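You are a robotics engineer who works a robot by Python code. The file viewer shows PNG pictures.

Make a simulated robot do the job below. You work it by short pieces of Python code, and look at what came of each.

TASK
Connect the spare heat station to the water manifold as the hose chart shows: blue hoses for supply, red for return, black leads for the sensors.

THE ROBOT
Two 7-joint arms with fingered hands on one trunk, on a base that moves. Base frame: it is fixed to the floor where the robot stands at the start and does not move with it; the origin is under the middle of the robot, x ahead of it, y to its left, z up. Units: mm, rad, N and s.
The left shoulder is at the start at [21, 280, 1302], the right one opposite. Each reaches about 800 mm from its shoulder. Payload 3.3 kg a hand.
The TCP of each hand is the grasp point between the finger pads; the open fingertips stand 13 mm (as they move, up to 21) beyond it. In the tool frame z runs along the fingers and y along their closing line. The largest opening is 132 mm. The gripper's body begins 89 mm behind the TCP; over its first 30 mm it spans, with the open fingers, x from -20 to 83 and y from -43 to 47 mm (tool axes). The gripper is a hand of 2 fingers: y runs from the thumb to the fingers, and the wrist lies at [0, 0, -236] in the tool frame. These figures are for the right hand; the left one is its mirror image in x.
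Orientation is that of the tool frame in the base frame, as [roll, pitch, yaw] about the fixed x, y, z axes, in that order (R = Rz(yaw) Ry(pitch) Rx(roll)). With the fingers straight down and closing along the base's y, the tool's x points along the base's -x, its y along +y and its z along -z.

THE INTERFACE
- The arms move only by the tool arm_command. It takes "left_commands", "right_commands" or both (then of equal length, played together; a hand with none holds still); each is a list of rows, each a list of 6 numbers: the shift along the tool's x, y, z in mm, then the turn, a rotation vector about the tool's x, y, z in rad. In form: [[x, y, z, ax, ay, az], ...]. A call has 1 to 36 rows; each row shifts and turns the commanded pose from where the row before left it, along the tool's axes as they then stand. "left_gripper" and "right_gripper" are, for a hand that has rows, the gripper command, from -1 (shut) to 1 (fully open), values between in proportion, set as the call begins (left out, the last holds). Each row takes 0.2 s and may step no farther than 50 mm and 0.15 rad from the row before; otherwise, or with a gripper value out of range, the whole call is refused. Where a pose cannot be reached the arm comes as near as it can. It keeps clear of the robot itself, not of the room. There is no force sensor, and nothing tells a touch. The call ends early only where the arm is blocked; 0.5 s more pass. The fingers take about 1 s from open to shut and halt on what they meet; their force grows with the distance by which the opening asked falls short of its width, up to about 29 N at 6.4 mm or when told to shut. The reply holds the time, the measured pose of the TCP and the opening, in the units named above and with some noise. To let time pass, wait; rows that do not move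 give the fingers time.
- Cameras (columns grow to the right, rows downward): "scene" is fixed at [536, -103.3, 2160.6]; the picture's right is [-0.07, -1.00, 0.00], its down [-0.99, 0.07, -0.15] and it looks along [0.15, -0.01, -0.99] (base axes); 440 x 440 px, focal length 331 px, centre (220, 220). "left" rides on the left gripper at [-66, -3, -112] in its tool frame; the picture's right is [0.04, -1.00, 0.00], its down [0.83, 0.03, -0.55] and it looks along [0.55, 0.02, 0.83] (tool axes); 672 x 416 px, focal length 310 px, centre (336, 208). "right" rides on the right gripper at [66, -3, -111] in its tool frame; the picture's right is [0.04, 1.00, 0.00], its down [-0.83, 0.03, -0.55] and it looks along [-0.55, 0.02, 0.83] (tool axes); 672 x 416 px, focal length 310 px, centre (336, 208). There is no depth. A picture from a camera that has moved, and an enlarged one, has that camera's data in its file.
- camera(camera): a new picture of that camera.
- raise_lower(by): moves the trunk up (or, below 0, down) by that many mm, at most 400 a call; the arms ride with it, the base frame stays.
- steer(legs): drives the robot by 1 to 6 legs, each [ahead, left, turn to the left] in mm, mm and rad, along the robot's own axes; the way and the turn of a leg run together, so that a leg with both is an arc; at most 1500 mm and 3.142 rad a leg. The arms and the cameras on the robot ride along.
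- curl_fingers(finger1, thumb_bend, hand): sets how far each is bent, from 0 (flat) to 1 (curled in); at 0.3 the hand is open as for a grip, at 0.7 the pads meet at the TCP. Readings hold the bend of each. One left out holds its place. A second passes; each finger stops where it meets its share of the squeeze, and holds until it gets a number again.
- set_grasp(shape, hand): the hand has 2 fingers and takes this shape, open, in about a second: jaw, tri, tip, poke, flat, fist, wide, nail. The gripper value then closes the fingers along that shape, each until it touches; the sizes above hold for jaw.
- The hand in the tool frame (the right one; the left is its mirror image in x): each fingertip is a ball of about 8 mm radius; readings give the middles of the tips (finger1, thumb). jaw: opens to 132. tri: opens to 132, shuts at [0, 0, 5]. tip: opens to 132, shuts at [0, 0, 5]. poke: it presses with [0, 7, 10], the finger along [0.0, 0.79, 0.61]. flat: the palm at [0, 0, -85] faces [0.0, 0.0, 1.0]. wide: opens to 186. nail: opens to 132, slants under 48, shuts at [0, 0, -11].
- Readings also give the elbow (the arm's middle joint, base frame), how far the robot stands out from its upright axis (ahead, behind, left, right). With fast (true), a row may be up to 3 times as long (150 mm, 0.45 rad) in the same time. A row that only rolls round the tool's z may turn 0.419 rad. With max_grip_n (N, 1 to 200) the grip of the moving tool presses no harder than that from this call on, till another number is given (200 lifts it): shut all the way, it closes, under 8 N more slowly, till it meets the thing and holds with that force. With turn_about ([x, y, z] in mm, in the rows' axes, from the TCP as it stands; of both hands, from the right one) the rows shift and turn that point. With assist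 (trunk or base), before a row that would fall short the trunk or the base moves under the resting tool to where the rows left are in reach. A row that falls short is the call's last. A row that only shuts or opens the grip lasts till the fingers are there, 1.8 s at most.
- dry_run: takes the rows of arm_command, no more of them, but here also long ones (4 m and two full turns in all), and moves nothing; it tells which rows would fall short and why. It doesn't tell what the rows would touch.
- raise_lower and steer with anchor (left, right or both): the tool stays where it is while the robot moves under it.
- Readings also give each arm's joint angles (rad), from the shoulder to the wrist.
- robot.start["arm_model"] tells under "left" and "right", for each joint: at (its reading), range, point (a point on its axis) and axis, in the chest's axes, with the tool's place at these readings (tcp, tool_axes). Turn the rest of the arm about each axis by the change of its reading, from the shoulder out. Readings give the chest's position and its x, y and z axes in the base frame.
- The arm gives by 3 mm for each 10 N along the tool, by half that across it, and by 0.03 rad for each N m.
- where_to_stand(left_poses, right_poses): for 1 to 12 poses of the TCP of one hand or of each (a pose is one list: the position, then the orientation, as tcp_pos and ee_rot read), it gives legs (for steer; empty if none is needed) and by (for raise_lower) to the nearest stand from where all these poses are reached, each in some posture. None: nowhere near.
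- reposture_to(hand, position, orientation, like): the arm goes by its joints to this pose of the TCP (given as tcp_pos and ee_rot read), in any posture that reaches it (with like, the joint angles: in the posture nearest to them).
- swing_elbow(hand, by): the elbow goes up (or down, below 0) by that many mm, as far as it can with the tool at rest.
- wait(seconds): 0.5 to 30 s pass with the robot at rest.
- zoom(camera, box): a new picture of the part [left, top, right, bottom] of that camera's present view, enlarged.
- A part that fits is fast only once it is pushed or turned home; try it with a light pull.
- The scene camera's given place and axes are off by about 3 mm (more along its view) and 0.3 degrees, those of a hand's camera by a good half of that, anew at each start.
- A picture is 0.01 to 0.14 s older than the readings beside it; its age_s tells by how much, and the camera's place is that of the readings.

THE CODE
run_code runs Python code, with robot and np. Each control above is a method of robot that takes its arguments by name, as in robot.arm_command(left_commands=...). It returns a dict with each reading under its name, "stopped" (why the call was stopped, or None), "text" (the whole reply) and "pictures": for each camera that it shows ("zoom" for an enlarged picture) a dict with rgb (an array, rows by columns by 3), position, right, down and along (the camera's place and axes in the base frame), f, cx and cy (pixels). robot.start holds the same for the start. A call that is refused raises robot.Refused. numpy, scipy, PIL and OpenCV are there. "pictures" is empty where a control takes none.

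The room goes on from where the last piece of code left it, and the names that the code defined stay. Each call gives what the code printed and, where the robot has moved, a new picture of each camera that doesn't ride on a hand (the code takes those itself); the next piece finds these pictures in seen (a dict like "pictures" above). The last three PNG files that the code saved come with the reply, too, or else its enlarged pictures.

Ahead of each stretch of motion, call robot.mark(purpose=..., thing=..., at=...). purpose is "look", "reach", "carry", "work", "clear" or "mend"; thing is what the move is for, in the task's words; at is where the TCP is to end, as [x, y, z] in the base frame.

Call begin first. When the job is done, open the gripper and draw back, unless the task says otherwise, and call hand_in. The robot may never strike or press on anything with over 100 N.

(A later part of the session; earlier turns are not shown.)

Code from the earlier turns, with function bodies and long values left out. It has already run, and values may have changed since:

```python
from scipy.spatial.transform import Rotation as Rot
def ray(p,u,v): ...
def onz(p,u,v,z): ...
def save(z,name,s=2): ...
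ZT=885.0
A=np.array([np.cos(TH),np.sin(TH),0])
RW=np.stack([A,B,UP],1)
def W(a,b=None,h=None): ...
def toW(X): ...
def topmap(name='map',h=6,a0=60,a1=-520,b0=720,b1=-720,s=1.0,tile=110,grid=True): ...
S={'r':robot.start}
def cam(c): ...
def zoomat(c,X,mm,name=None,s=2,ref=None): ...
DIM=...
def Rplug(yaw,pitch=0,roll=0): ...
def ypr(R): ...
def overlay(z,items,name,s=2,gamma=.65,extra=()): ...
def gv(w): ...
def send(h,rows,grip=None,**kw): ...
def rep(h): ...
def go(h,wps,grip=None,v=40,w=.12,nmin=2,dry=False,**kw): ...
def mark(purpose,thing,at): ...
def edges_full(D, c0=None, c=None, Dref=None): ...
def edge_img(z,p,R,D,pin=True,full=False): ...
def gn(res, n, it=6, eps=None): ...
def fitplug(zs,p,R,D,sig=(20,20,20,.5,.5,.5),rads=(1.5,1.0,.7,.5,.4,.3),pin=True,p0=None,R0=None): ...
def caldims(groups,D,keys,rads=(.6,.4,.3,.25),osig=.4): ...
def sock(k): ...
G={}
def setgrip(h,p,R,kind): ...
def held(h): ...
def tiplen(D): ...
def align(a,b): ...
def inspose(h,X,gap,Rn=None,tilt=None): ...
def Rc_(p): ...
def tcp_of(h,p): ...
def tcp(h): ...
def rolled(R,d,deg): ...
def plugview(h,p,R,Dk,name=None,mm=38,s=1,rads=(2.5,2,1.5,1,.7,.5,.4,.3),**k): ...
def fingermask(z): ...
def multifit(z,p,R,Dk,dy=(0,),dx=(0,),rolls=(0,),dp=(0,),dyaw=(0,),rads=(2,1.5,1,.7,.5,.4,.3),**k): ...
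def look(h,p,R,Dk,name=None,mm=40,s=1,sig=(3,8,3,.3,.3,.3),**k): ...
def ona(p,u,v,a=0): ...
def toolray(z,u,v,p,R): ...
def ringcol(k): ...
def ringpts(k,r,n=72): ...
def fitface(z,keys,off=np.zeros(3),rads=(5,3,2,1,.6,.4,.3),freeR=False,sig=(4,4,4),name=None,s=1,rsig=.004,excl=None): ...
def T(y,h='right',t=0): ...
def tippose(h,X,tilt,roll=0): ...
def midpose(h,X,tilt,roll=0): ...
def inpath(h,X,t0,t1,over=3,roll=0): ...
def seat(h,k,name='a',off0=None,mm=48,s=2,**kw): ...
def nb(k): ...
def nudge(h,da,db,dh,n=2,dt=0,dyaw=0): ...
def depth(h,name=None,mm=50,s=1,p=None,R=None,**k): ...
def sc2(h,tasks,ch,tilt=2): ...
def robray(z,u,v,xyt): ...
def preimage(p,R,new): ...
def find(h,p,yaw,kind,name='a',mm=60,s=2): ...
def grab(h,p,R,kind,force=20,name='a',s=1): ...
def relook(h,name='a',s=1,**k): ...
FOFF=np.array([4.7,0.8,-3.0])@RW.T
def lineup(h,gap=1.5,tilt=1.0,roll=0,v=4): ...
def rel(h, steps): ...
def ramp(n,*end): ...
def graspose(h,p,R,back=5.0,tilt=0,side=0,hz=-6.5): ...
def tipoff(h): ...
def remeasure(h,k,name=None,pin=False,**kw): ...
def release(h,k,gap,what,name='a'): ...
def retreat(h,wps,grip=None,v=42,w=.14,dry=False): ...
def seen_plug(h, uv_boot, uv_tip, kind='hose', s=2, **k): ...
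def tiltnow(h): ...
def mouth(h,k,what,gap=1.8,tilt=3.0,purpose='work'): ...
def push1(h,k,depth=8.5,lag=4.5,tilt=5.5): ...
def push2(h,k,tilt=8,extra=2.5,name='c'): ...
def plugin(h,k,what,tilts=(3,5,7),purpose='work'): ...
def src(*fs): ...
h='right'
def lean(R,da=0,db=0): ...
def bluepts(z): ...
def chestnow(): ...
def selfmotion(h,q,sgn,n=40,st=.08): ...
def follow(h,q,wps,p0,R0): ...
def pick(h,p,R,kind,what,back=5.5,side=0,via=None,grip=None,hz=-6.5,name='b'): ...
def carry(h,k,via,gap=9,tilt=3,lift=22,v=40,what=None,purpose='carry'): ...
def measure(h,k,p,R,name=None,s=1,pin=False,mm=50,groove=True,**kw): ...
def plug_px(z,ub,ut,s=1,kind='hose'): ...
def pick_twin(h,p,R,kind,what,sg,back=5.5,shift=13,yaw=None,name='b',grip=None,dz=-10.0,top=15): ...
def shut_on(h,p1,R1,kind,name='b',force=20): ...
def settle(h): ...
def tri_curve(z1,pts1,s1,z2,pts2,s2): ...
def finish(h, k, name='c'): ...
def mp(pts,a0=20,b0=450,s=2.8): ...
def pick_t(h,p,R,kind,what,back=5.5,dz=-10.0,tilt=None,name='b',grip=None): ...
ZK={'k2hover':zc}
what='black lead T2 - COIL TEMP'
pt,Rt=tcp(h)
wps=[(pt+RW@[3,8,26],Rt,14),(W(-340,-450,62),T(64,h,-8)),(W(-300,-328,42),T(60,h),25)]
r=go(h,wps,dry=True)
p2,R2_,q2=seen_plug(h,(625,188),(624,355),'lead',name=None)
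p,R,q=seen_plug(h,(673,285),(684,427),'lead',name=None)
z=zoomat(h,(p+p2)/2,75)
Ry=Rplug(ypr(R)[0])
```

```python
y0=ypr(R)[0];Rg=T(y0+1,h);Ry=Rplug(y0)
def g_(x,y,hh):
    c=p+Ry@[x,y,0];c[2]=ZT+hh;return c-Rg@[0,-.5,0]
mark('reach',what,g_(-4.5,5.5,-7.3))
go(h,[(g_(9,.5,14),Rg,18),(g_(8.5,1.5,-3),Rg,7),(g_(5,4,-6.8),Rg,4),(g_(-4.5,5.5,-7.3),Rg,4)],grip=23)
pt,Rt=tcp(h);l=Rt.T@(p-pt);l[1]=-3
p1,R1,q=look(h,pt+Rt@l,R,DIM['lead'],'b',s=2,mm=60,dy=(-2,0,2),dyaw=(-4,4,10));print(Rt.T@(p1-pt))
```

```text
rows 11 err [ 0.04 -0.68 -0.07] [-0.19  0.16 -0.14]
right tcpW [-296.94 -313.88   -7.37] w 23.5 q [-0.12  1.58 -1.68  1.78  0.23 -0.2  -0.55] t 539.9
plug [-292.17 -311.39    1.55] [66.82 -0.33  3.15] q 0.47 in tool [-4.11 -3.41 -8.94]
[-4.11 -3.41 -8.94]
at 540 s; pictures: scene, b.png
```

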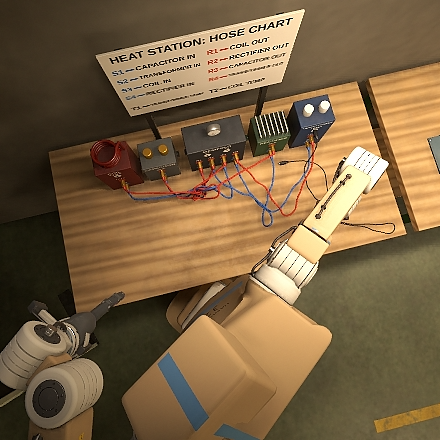

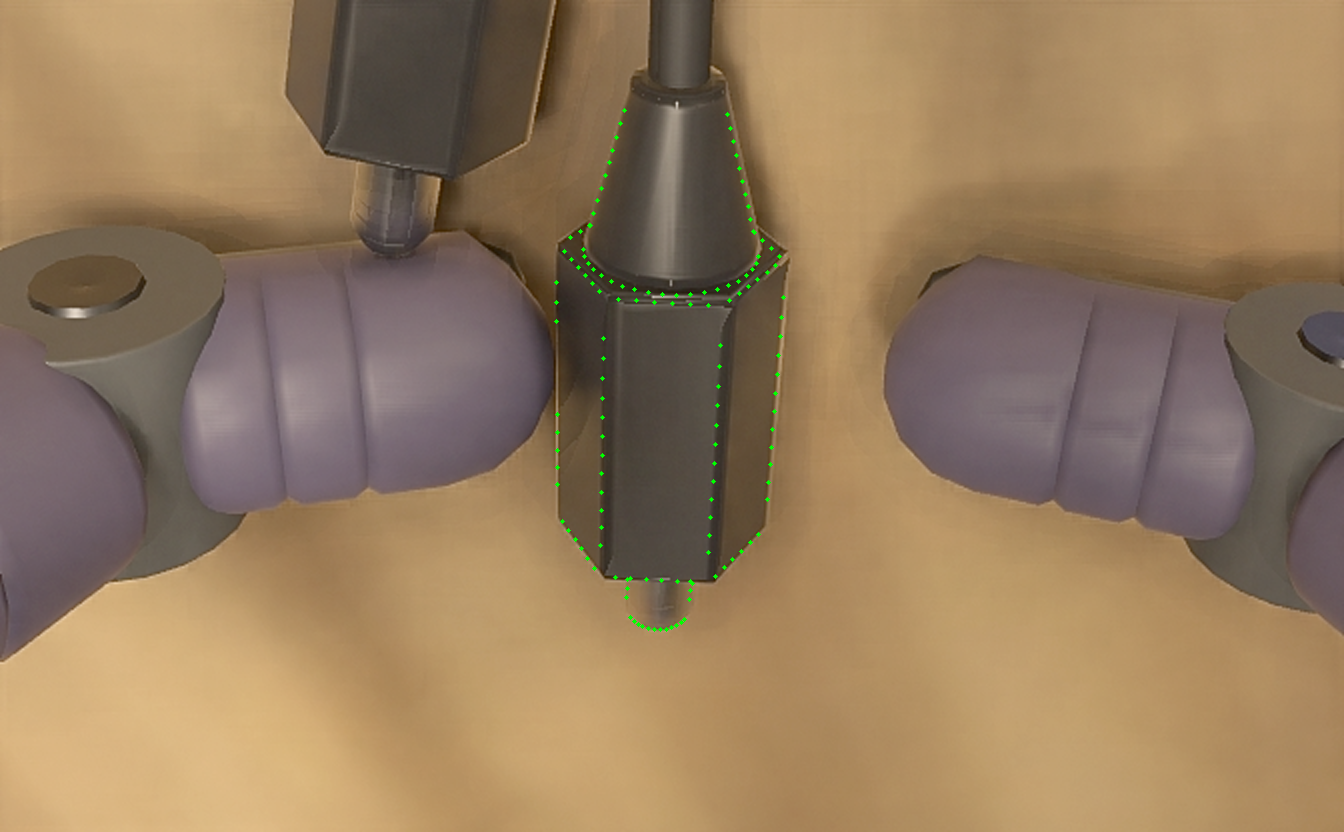

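```python
send(h,[[.6,-1.1,.2,0,0,0]]*2+[[0]*6]*2,grip=0,max_grip_n=20)
pt,Rt=tcp(h);l=Rt.T@(p1-pt);l[1]=-.7
p,R,q=look(h,pt+Rt@l,R1,DIM['lead'],'c',mm=48,dy=(-1.5,1.5),dyaw=(-3,3),rolls=(0,20,-20));setgrip(h,p,R,'lead');rep(h)
dR=Rot.from_matrix((T(0,h).T@Rplug(0)).T@G[h]['R']).as_euler('ZYX',degrees=True);print(dR)
if q>.35 and abs(dR[0])<7 and abs(dR[1])<8 and S['r']['right_grip_width']>7:
    o=carry(h,'T2',[(W(-262,-262,95),T(48,h),30),(W(-165,-115,160),T(12,h,1))],tilt=1,what=what)
    _=topmap('m',0,60,-450,180,-660,1.45)
```

```text
plug [-294.96 -314.37    4.1 ] [67.47 -1.51 24.75] q 0.46 in tool [ -2.66  -1.82 -12.76]
right tcpW [-297.67 -316.15   -8.66] w 11.2 q [-0.12  1.58 -1.68  1.77  0.23 -0.19 -0.55] t 541.3
[ 0.32  1.37 24.81]
18 every row is in reach
right fingertips at the last pose, as now bent (base frame): [[919.0, -147.0, 1034.0], [924.0, -171.0, 1032.0]]
rows 18 err [ 1.68 -0.41  0.92] [0.04 0.11 0.09]
right tcpW [-26.62 -32.29 135.74] w 7.9 q [-1.1   2.23  0.35  1.61 -0.72  0.23  1.3 ] t 545.4
plug [-24.08 -33.31 147.47] [ 0.45  2.15 18.36] q 0.59 in tool [ -2.72  -1.01 -11.69]
fingers [[0.0, 11.1, -11.8], [-0.1, -12.6, -11.8]]
face T2 off [ 3.26 -0.16 -3.82] rot [ 0.   -0.02 -0.06] Ro 12.6 n 64 inl 0.98
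plug [-24.1  -33.37 147.74] [ 0.46  0.58 21.14] q 0.5 in tool [ -2.71  -1.07 -11.97]
>> tip-hole [-5.34  1.48  1.12] ypr [ 0.46  0.58 21.14] hexfront [-14.84   1.41   1.02] gap(on axis) 13.99 x in tool -3.17
at 546 s; pictures: scene, c.png, a.png, m.png
```

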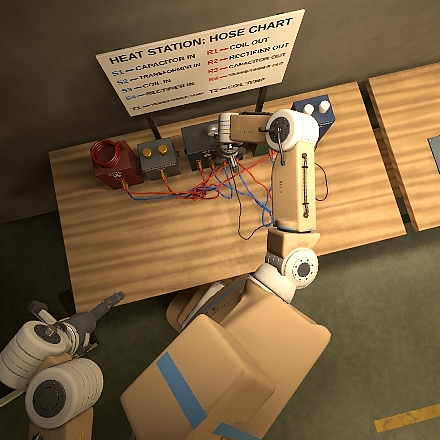

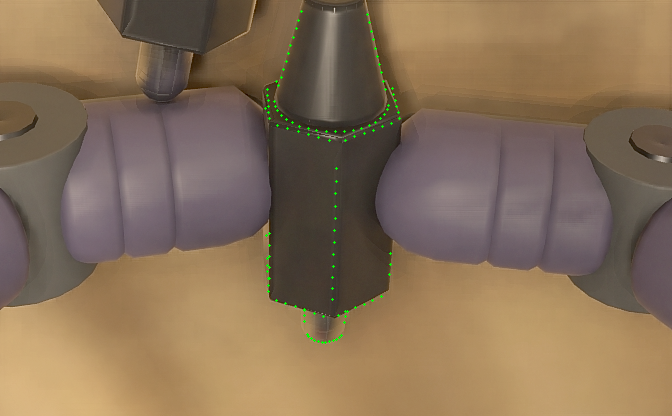

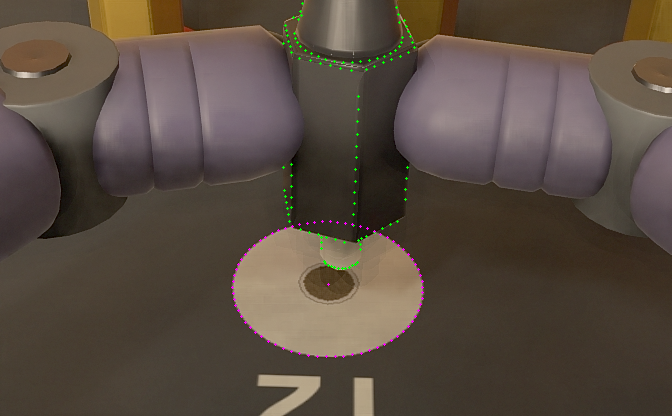

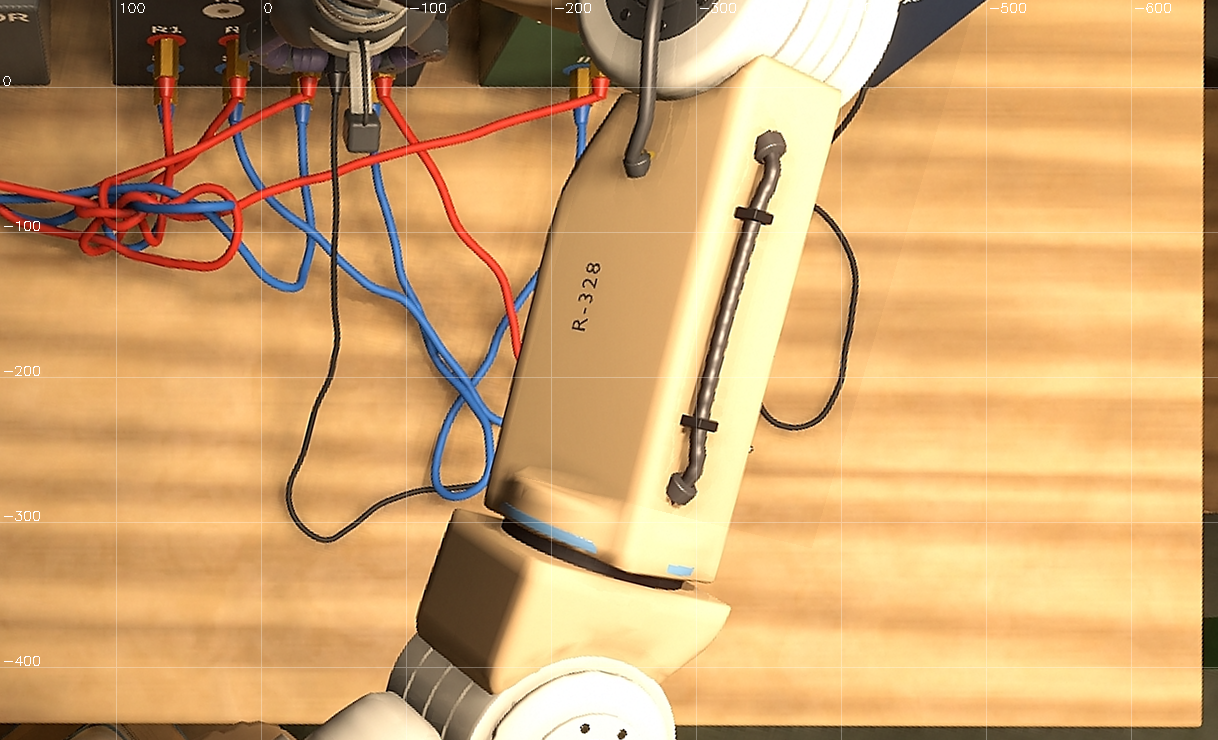

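```python
def plugin_lead(h,k,what,tilts=(1.5,3,4),purpose='work'):
    t=mouth(h,k,what,tilt=tilts[0],purpose=purpose)
    if not(np.hypot(t[1],t[2])<1.2 and t[0]<0.3 and S['q']>.33): print('CHECK mouth');return False
    push1(h,k,depth=5.5,lag=4.0,tilt=tilts[1])
    if not(S['gap']<6.5 and S['q']>.3): print('CHECK push1');return False
    push2(h,k,tilt=tilts[2])
    return S['gap']<0.8
ok=plugin_lead(h,'T2',what);print(ok)
```

```text
face T2 off [ 4.21 -1.16 -4.07] rot [ 0.16  0.07 -0.07] Ro 12.6 n 66 inl 0.97
plug [-20.05 -35.77 145.62] [-0.02  1.1  20.95] q 0.47 in tool [ -2.77  -1.05 -11.83]
>> tip-hole [-2.32 -0.11 -0.45] ypr [-0.02  1.1  20.95] hexfront [-11.82  -0.11  -0.63] gap(on axis) 12.35 x in tool -3.15
tilt 1.3
face T2 off [ 3.22 -0.67 -3.65] rot [ 0.46 -0.08  0.08] Ro 12.6 n 128 inl 0.91
plug [-13.01 -34.81 145.4 ] [ 0.34  0.93 23.42] q 0.51 in tool [ -2.71  -0.28 -10.78]
>> tip-hole [ 5.45  0.49 -0.78] ypr [ 0.34  0.93 23.42] hexfront [-4.05  0.43 -0.93] gap(on axis) 4.87 x in tool -2.84
lag 4.0 tilt 3.0
face T2 off [ 4.16 -0.13 -3.54] rot [ 0.39 -0.06  0.06] Ro 12.6 n 118 inl 1.0
plug [ -7.47 -34.53 146.1 ] [-0.05  0.29 21.77] q 0.54 in tool [ -2.32  -0.46 -10.79]
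>> tip-hole [10.16  0.09 -0.57] ypr [-0.05  0.29 21.77] hexfront [ 0.66  0.09 -0.62] gap(on axis) -0.1 x in tool -2.54
lag 6.7 tilt 3.6
right tcpW [ -9.1  -34.05 135.19] w 6.8 q [-1.11  2.23  0.35  1.57 -0.7   0.21  1.29] t 549.1
True
at 549 s; pictures: scene, a.png, b.png, c.png
```

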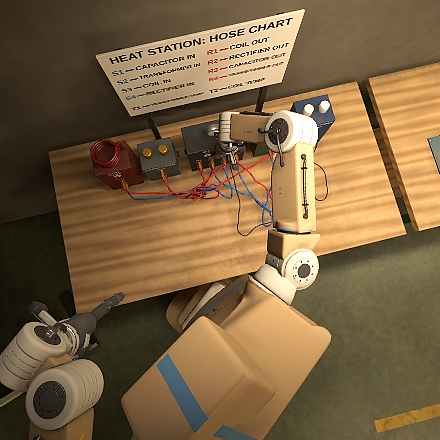

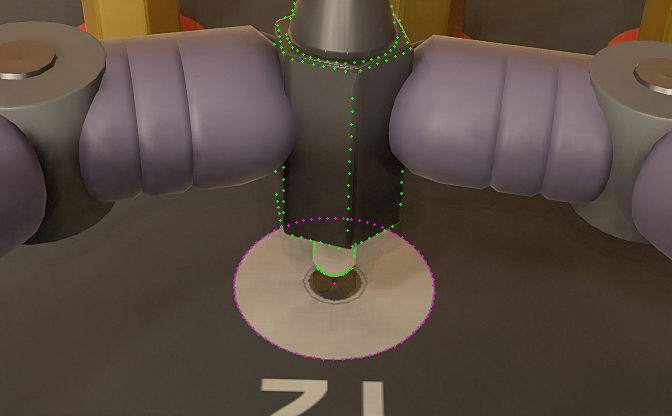

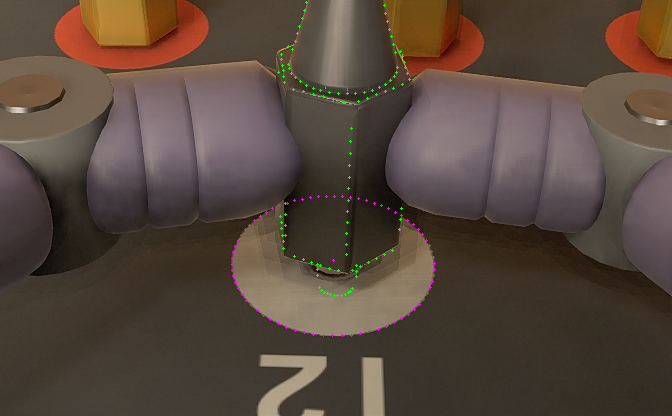

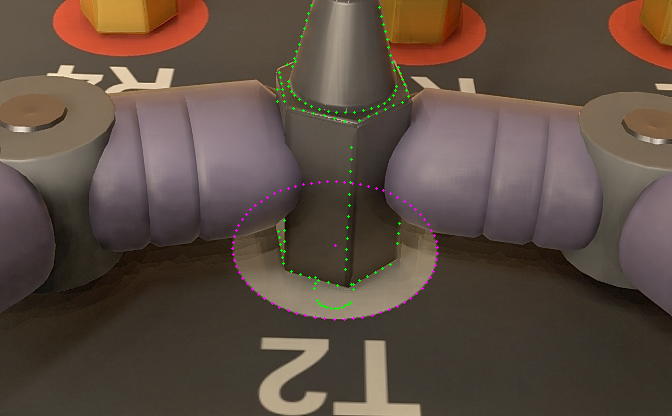

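```python
release(h,'T2',24,what)
zc=ZK['k2hover'];print('corners',toW(onz(zc,270/2,340/2,ZT-4.5)),toW(onz(zc,205/2,243/2,ZT-4.5)))
_=topmap('m',0,60,-450,180,-660,1.45)
wps=[(W(-70,-110,158),T(20,h),35),(W(-85,-225,125),T(62,h)),(W(-78,-260,62),T(86,h),25)]
r=retreat(h,wps,dry=True)
r=retreat(h,wps+[(W(-75,-260,9),T(86,h)),(W(-95,-260,-8),T(86,h))],dry=True)
```

```text
face T2 off [ 3.49  0.3  -3.86] rot [ 0.46 -0.1   0.1 ] Ro 12.6 n 125 inl 0.99
plug [ -8.91 -34.14 146.66] [ 0.07 -1.96 19.62] q 0.54 in tool [ -1.94  -1.54 -11.38]
>> tip-hole [ 9.13  0.09 -0.22] ypr [ 0.07 -1.96 19.62] hexfront [-0.36  0.08  0.11] gap(on axis) 0.26 x in tool -1.94
right tcpW [-10.04 -32.54 135.17] w 23.6 q [-1.1   2.23  0.35  1.6  -0.7   0.19  1.3 ] t 550.9
corners [   7.4  -269.59   -4.5 ] [   8.01 -298.46   -4.5 ]
15 every row is in reach
right fingertips at the last pose, as now bent (base frame): [[891.0, -392.0, 958.0], [932.0, -388.0, 958.0]]
17 every row is in reach
right fingertips at the last pose, as now bent (base frame): [[875.0, -395.0, 888.0], [915.0, -391.0, 888.0]]
at 551 s; pictures: scene, a.png, m.png
```

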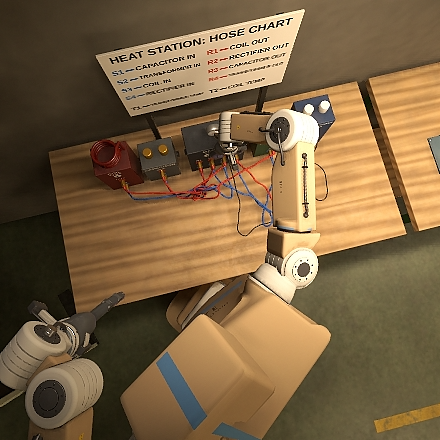

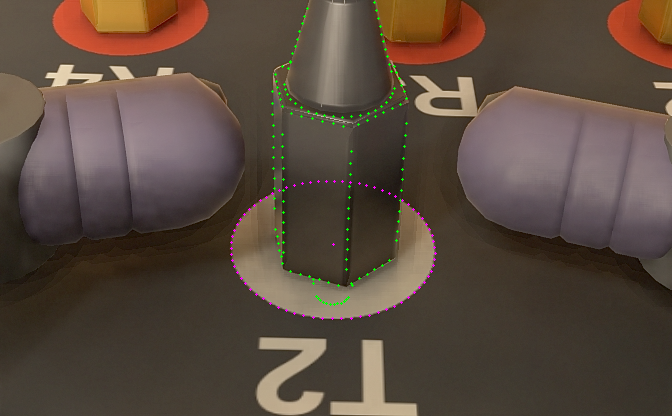

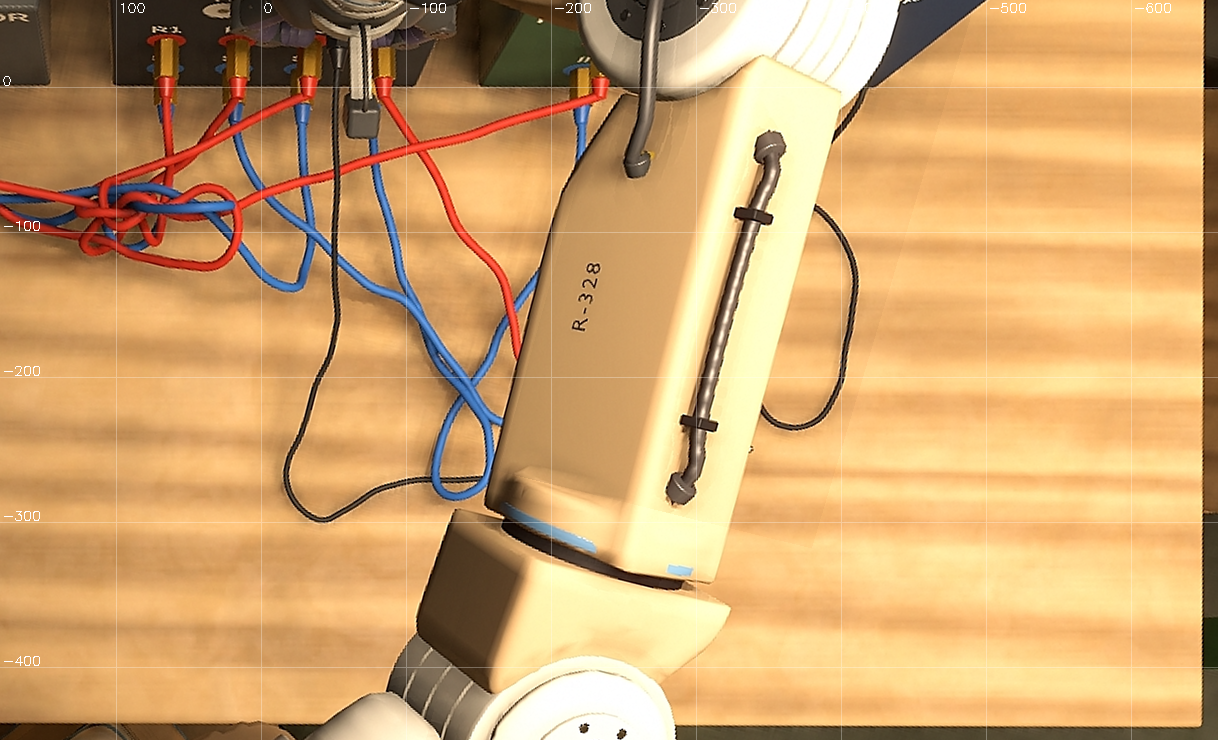

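```python
what='black lead T1 - TRANSFORMER TEMP'
wps=[(W(-45,-50,178),T(8,h),25),(W(-80,-150,165),T(35,h)),(W(-86,-238,120),T(70,h)),(W(-78,-261,62),T(86,h),25)]
r=retreat(h,wps,dry=True)
if 'every row' in r['text']:
    mark('reach',what,W(-75,-261,9))
    retreat(h,wps,grip=58);save(cam(h),'a',2);_=topmap('m',0,60,-450,180,-660,1.45);print(S['r']['right_fingertips'])
```

```text
15 every row is in reach
right fingertips at the last pose, as now bent (base frame): [[891.0, -393.0, 958.0], [932.0, -389.0, 958.0]]
rows 15 err [-0.65 -1.82 -0.22] [-0.2  -0.09 -0.01]
right tcpW [ -78.65 -262.82   61.78] w 57.1 q [-0.67  1.68 -0.27  1.44 -0.64  0.18 -0.84] t 554.4
[[0.4, 36.9, -4.1], [0.2, -38.2, -4.0]]
at 554 s; pictures: scene, a.png, m.png
```

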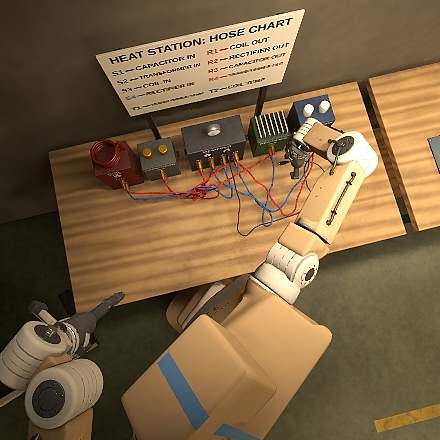

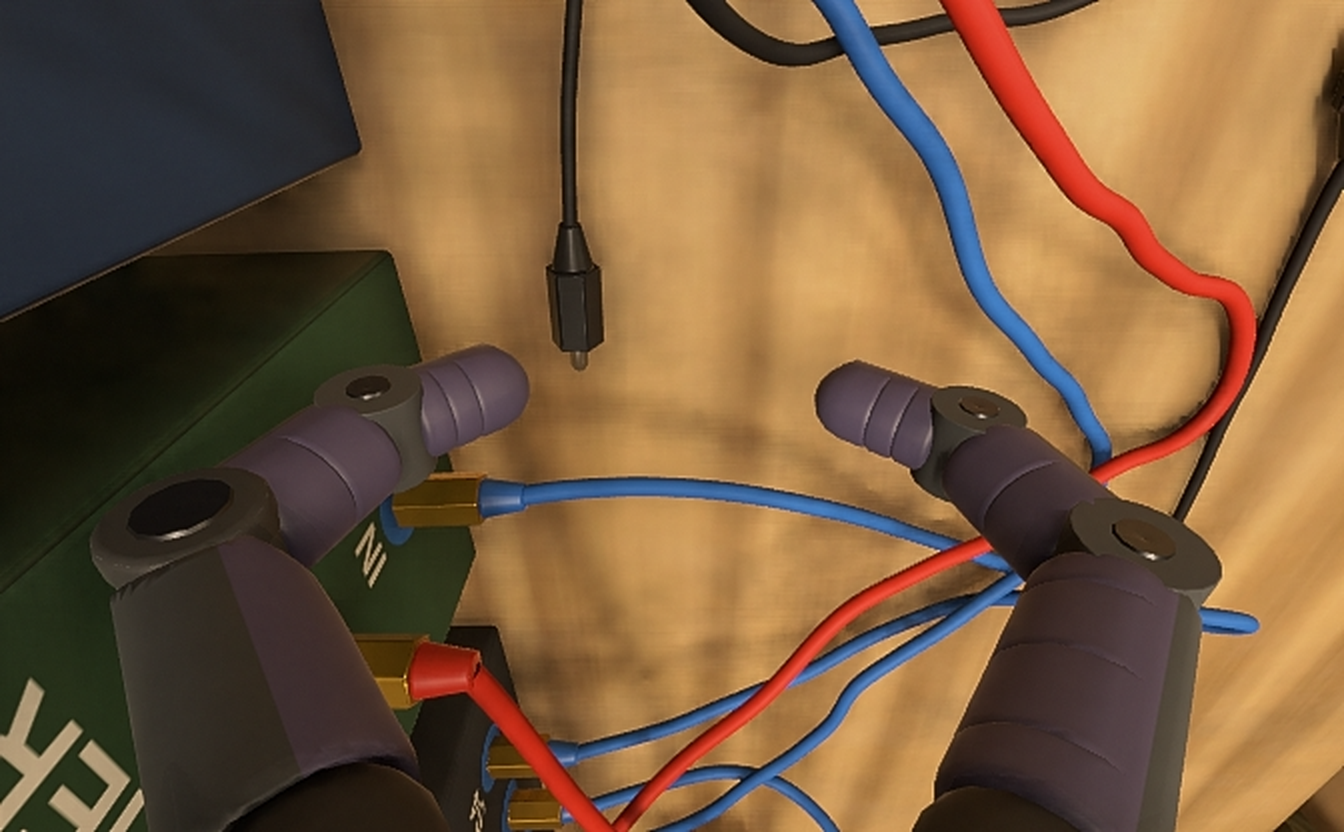

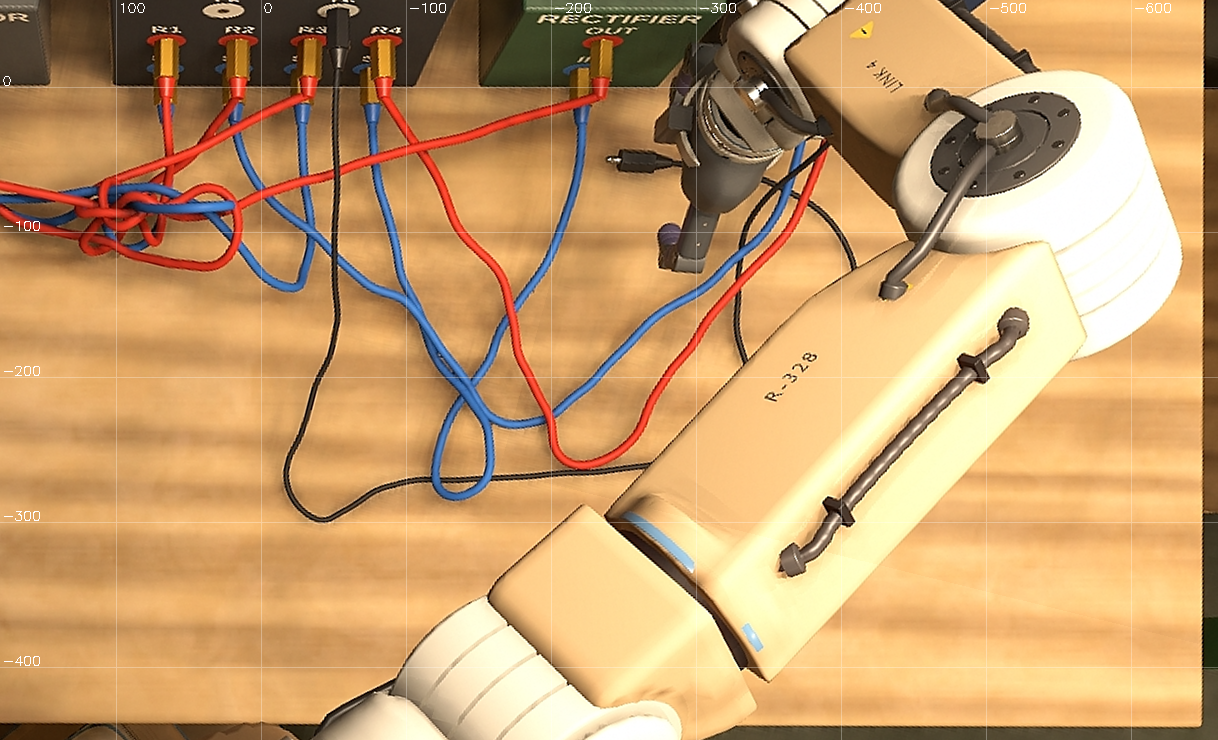

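```python
p,R,q=seen_plug(h,(570,225),(579,369),'lead')
z=cam(h)
print('rect corner',toW(onz(z,387/2,251/2,ZT-4.5)),'edge',toW(onz(z,418/2,355/2,ZT-4.5)),'tr corner',toW(onz(z,359/2,150/2,ZT-4.5)))
print('blue4',[toW(onz(z,u/2,v/2,ZT+20)).round() for u,v in((900,115),(955,210),(985,300),(1060,380))])
pt,Rt=tcp(h)
def toolpt(u,v,x):
    o,d=ray(z,u/2,v/2);o=Rt.T@(o-pt);d=Rt.T@d;return o+d*(x-o[0])/d[0]
for uv,x in(((180,510),12),((92,545),10),((110,585),-5),((368,388),10),((316,400),9),((1145,540),12),((1220,570),10)): print(uv,toolpt(*uv,x))
```

```text
found [ -49.63 -255.25    2.6 ] [87.04 -1.11  2.83] q 0.49
rect corner [   4.97 -271.07   -4.5 ] edge [   4.66 -236.75   -4.5 ] tr corner [   4.65 -298.72   -4.5 ]
blue4 [array([-131., -306.,   20.]), array([-148., -285.,   20.]), array([-161., -261.,   20.]), array([-188., -236.,   20.])]
(180, 510) [ 12.   -60.69 -55.  ]
(92, 545) [ 10.   -68.93 -59.23]
(110, 585) [ -5.   -78.62 -52.53]
(368, 388) [ 10.   -51.69 -22.23]
(316, 400) [  9.   -59.34 -24.92]
(1145, 540) [ 12.    59.01 -55.24]
(1220, 570) [ 10.    67.61 -58.06]
at 554 s; pictures: a.png
```

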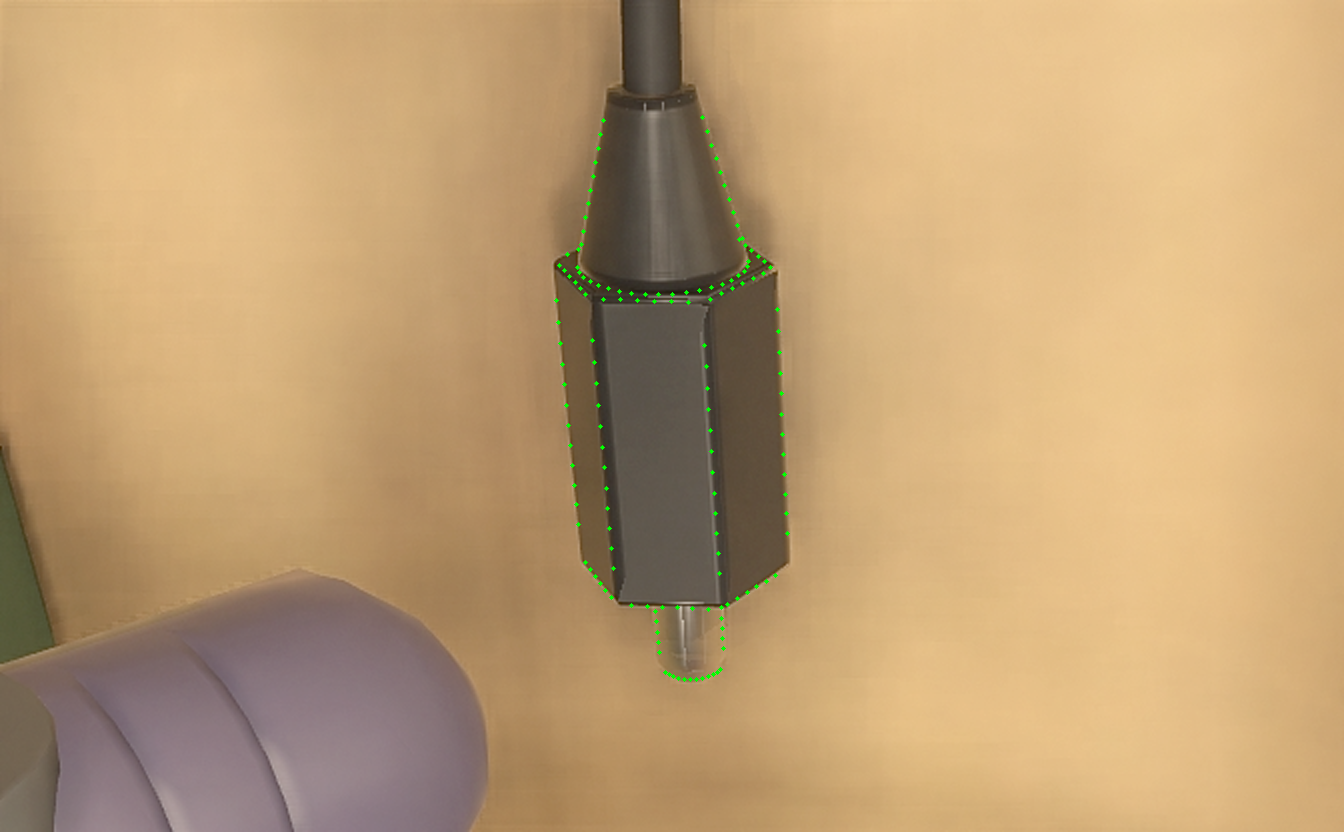

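```python
Rg=T(87,h);b_=toW(p)[1]-5.5-1.2
mark('reach',what,W(-75,b_,-7.5))
go(h,[(W(-73,b_,20),Rg,16),(W(-73.5,b_,7),Rg,7),(W(-80,b_+.3,1.2),Rg,6),(W(-97,b_+1.2,.8),Rg,7)])
p1,R1,q=find(h,W(-75,toW(p)[1]+1,2.5),87,'lead')
save(cam(h),'b',2)
```

```text
rows 10 err [ 1.21 -0.55  0.78] [ 0.24  0.09 -0.08]
right tcpW [ -95.79 -261.3     1.58] w 57.7 q [-0.34  1.32 -0.28  1.25 -0.9  -0.04 -1.19] t 557.9
found [ -76.15 -258.58    1.83] [92.25 -8.17  4.8 ] q 0.31
at 558 s; pictures: scene, a.png, b.png
```

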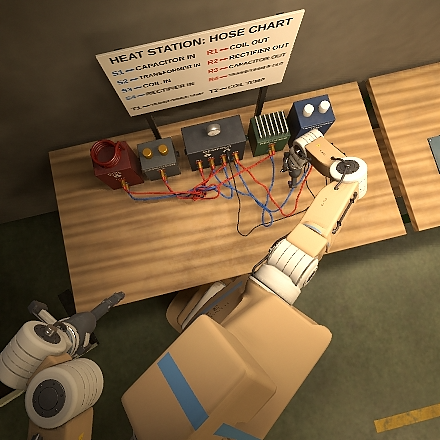

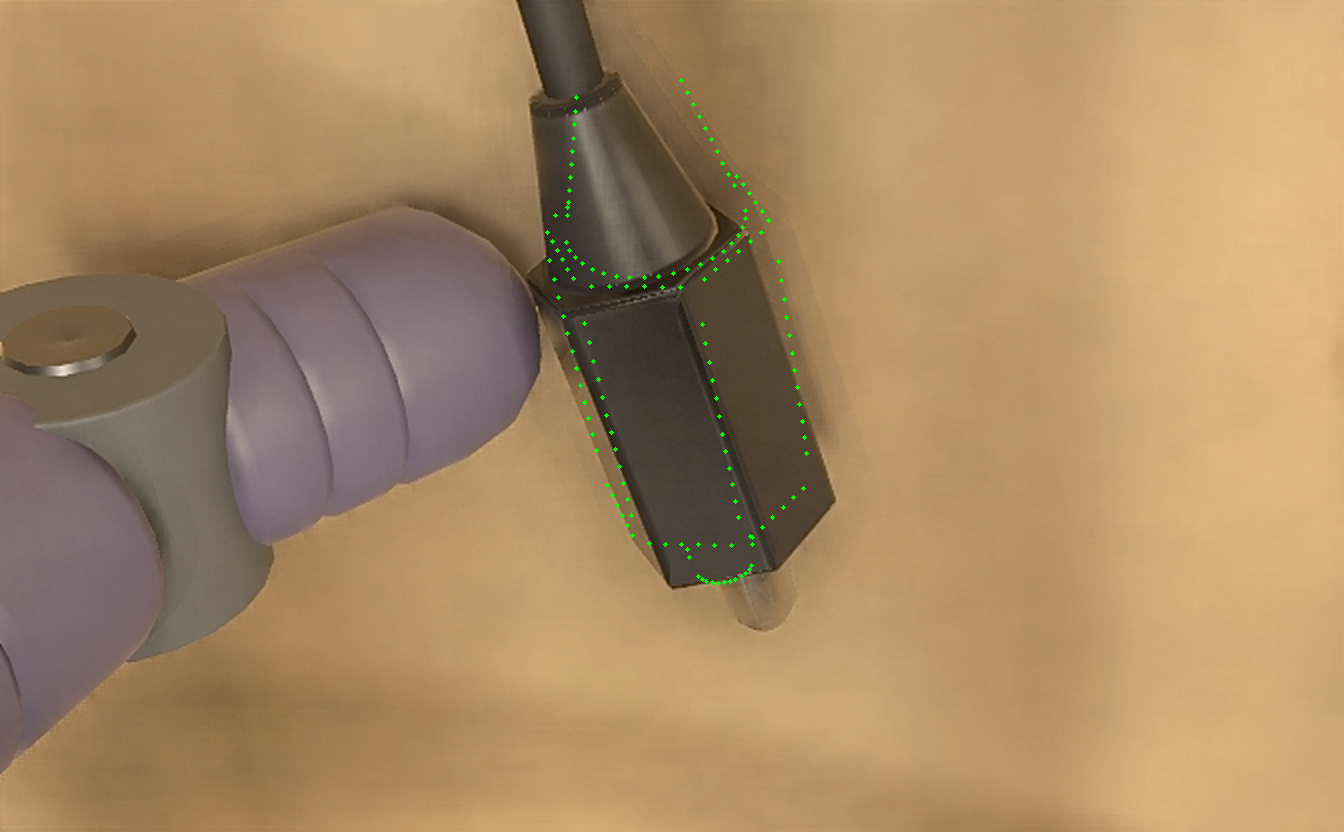

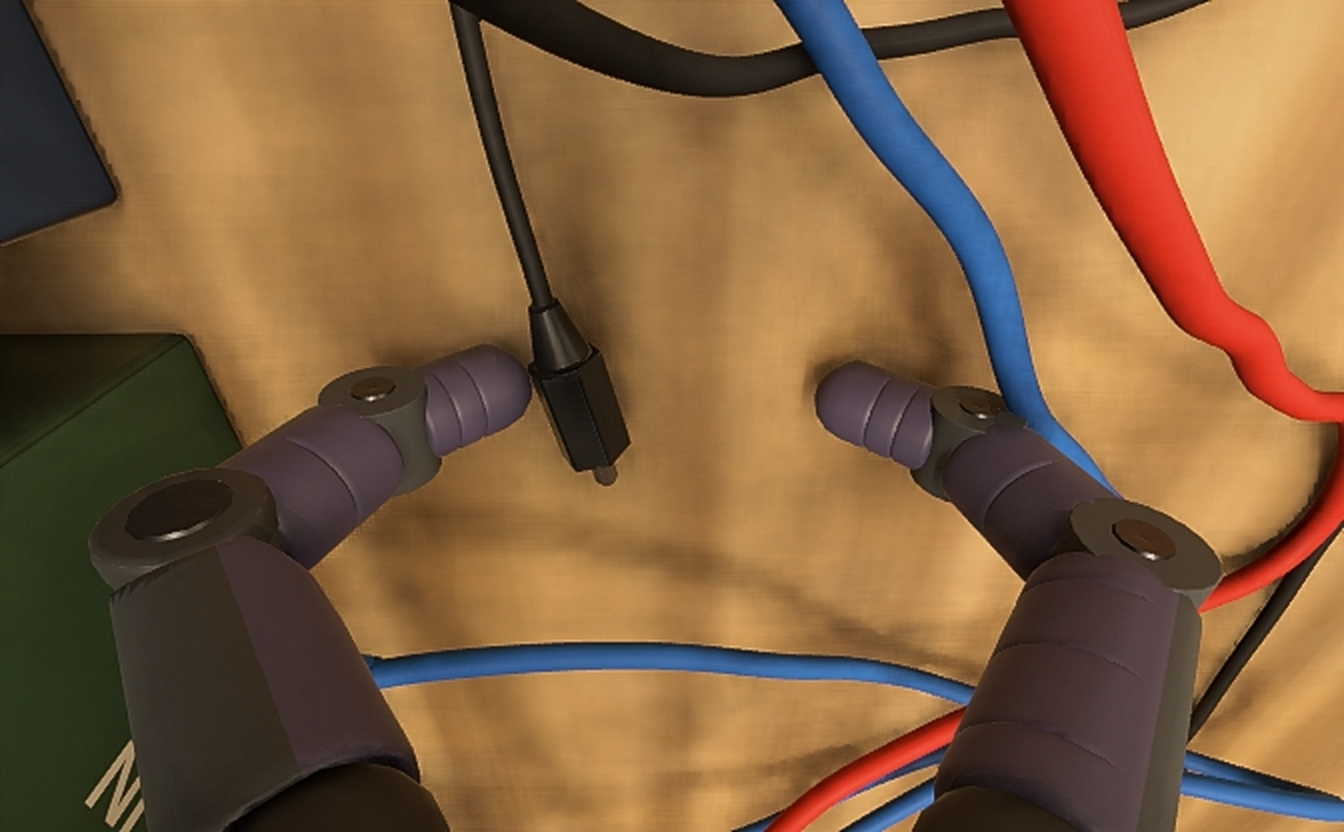

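```python
p,R,q=seen_plug(h,(541,302),(608,486),'lead')
if q>.42:
    p=p.copy();yy=ypr(R)[0]
    pg,Rg=graspose(h,p,R,back=5.5,hz=-7.6)
    go(h,[(pg+[0,0,9]-A*3,Rg)],v=10,w=.1)
    go(h,[(pg,Rg)],v=4,grip=24)
    p1,R1,q=look(h,p,R,DIM['lead'],'b',mm=48,dy=(-1.5,1.5));pt,Rt=tcp(h);l=Rt.T@(p1-pt)
    if l[2]<-7.5 and abs(l[1])<5 and q>.38: o=shut_on(h,p1,R1,'lead','c')
```

```text
found [ -76.32 -256.46    3.09] [101.56  -1.72   1.58] q 0.52
rows 5 err [-0.51 -1.44 -0.23] [-0.23 -0.3   0.03]
right tcpW [ -79.21 -263.39    1.17] w 57.5 q [-0.16  1.29 -0.4   1.15 -0.94 -0.04 -1.5 ] t 559.2
rows 4 err [-1.2   3.03 -1.25] [0.11 0.12 0.01]
right tcpW [ -76.91 -258.92   -8.85] w 22.4 q [-0.07  1.25 -0.44  1.06 -0.97 -0.05 -1.57] t 560.5
plug [ -76.89 -254.22    1.35] [103.99   0.27   3.55] q 0.55 in tool [ -4.62  -0.94 -10.19]
plug [ -75.75 -255.67    4.44] [102.66  -1.44 -39.99] q 0.51 in tool [ -4.09  -1.83 -12.13]
right tcpW [ -76.76 -260.04   -7.68] w 9.8 q [-0.07  1.25 -0.43  1.06 -0.97 -0.05 -1.57] t 561.8
at 562 s; pictures: scene, a.png, b.png, c.png
```

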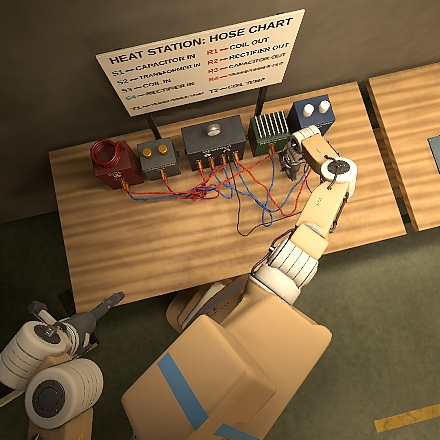

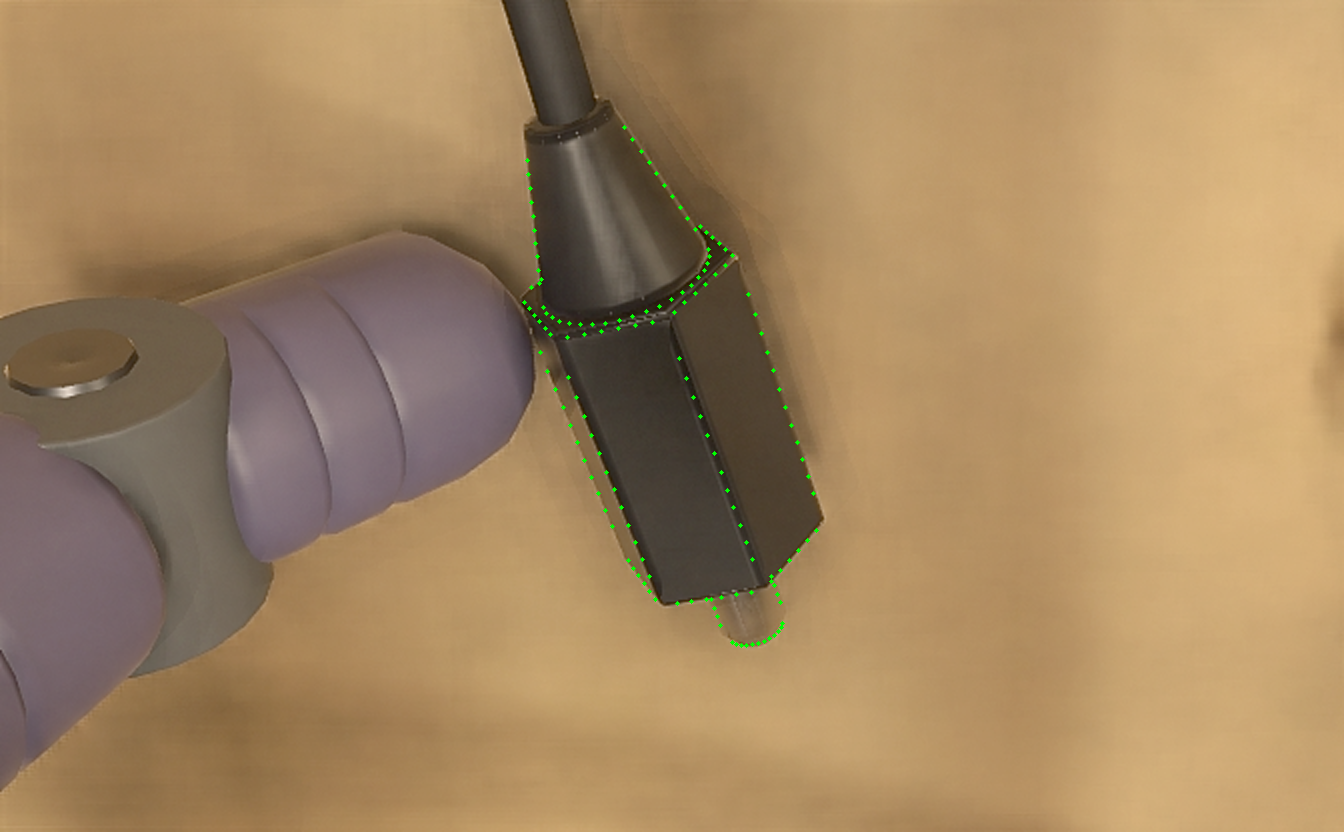

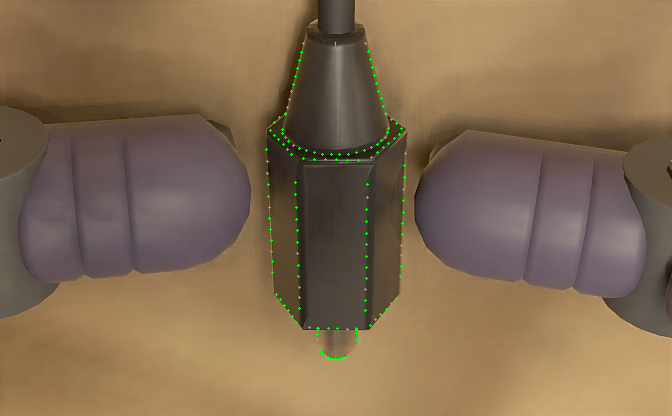

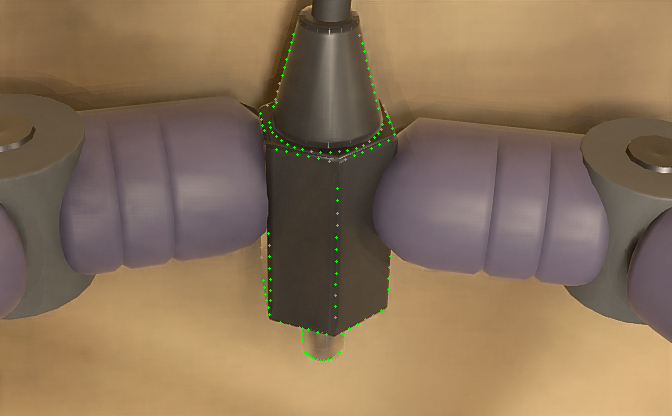

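```python
pt,Rt=tcp(h)
wps=[(pt+[0,0,22],Rt,12),(W(-95,-255,95),T(85,h),26),(W(-115,-190,155),T(50,h)),(W(-115,-60,168),T(10,h,1))]
r=go(h,wps,v=28,w=.14,dry=True)
if 'every row' in r['text']:
    mark('carry',what,sock('T1')+FOFF-A*16)
    go(h,wps,v=28,w=.14);save(cam(h),'a',2);_=topmap('m',0,60,-450,180,-660,1.45);save(cam('left'),'b',2)
```

```text
16 every row is in reach
right fingertips at the last pose, as now bent (base frame): [[837.0, -189.0, 1066.0], [845.0, -212.0, 1064.0]]
rows 16 err [0.25 1.32 1.27] [0.27 0.31 0.34]
right tcpW [-114.74  -58.54  169.38] w 7.6 q [-0.7   2.06  0.13  2.09 -0.85  0.02  1.23] t 565.5
at 566 s; pictures: scene, a.png, m.png, b.png
```

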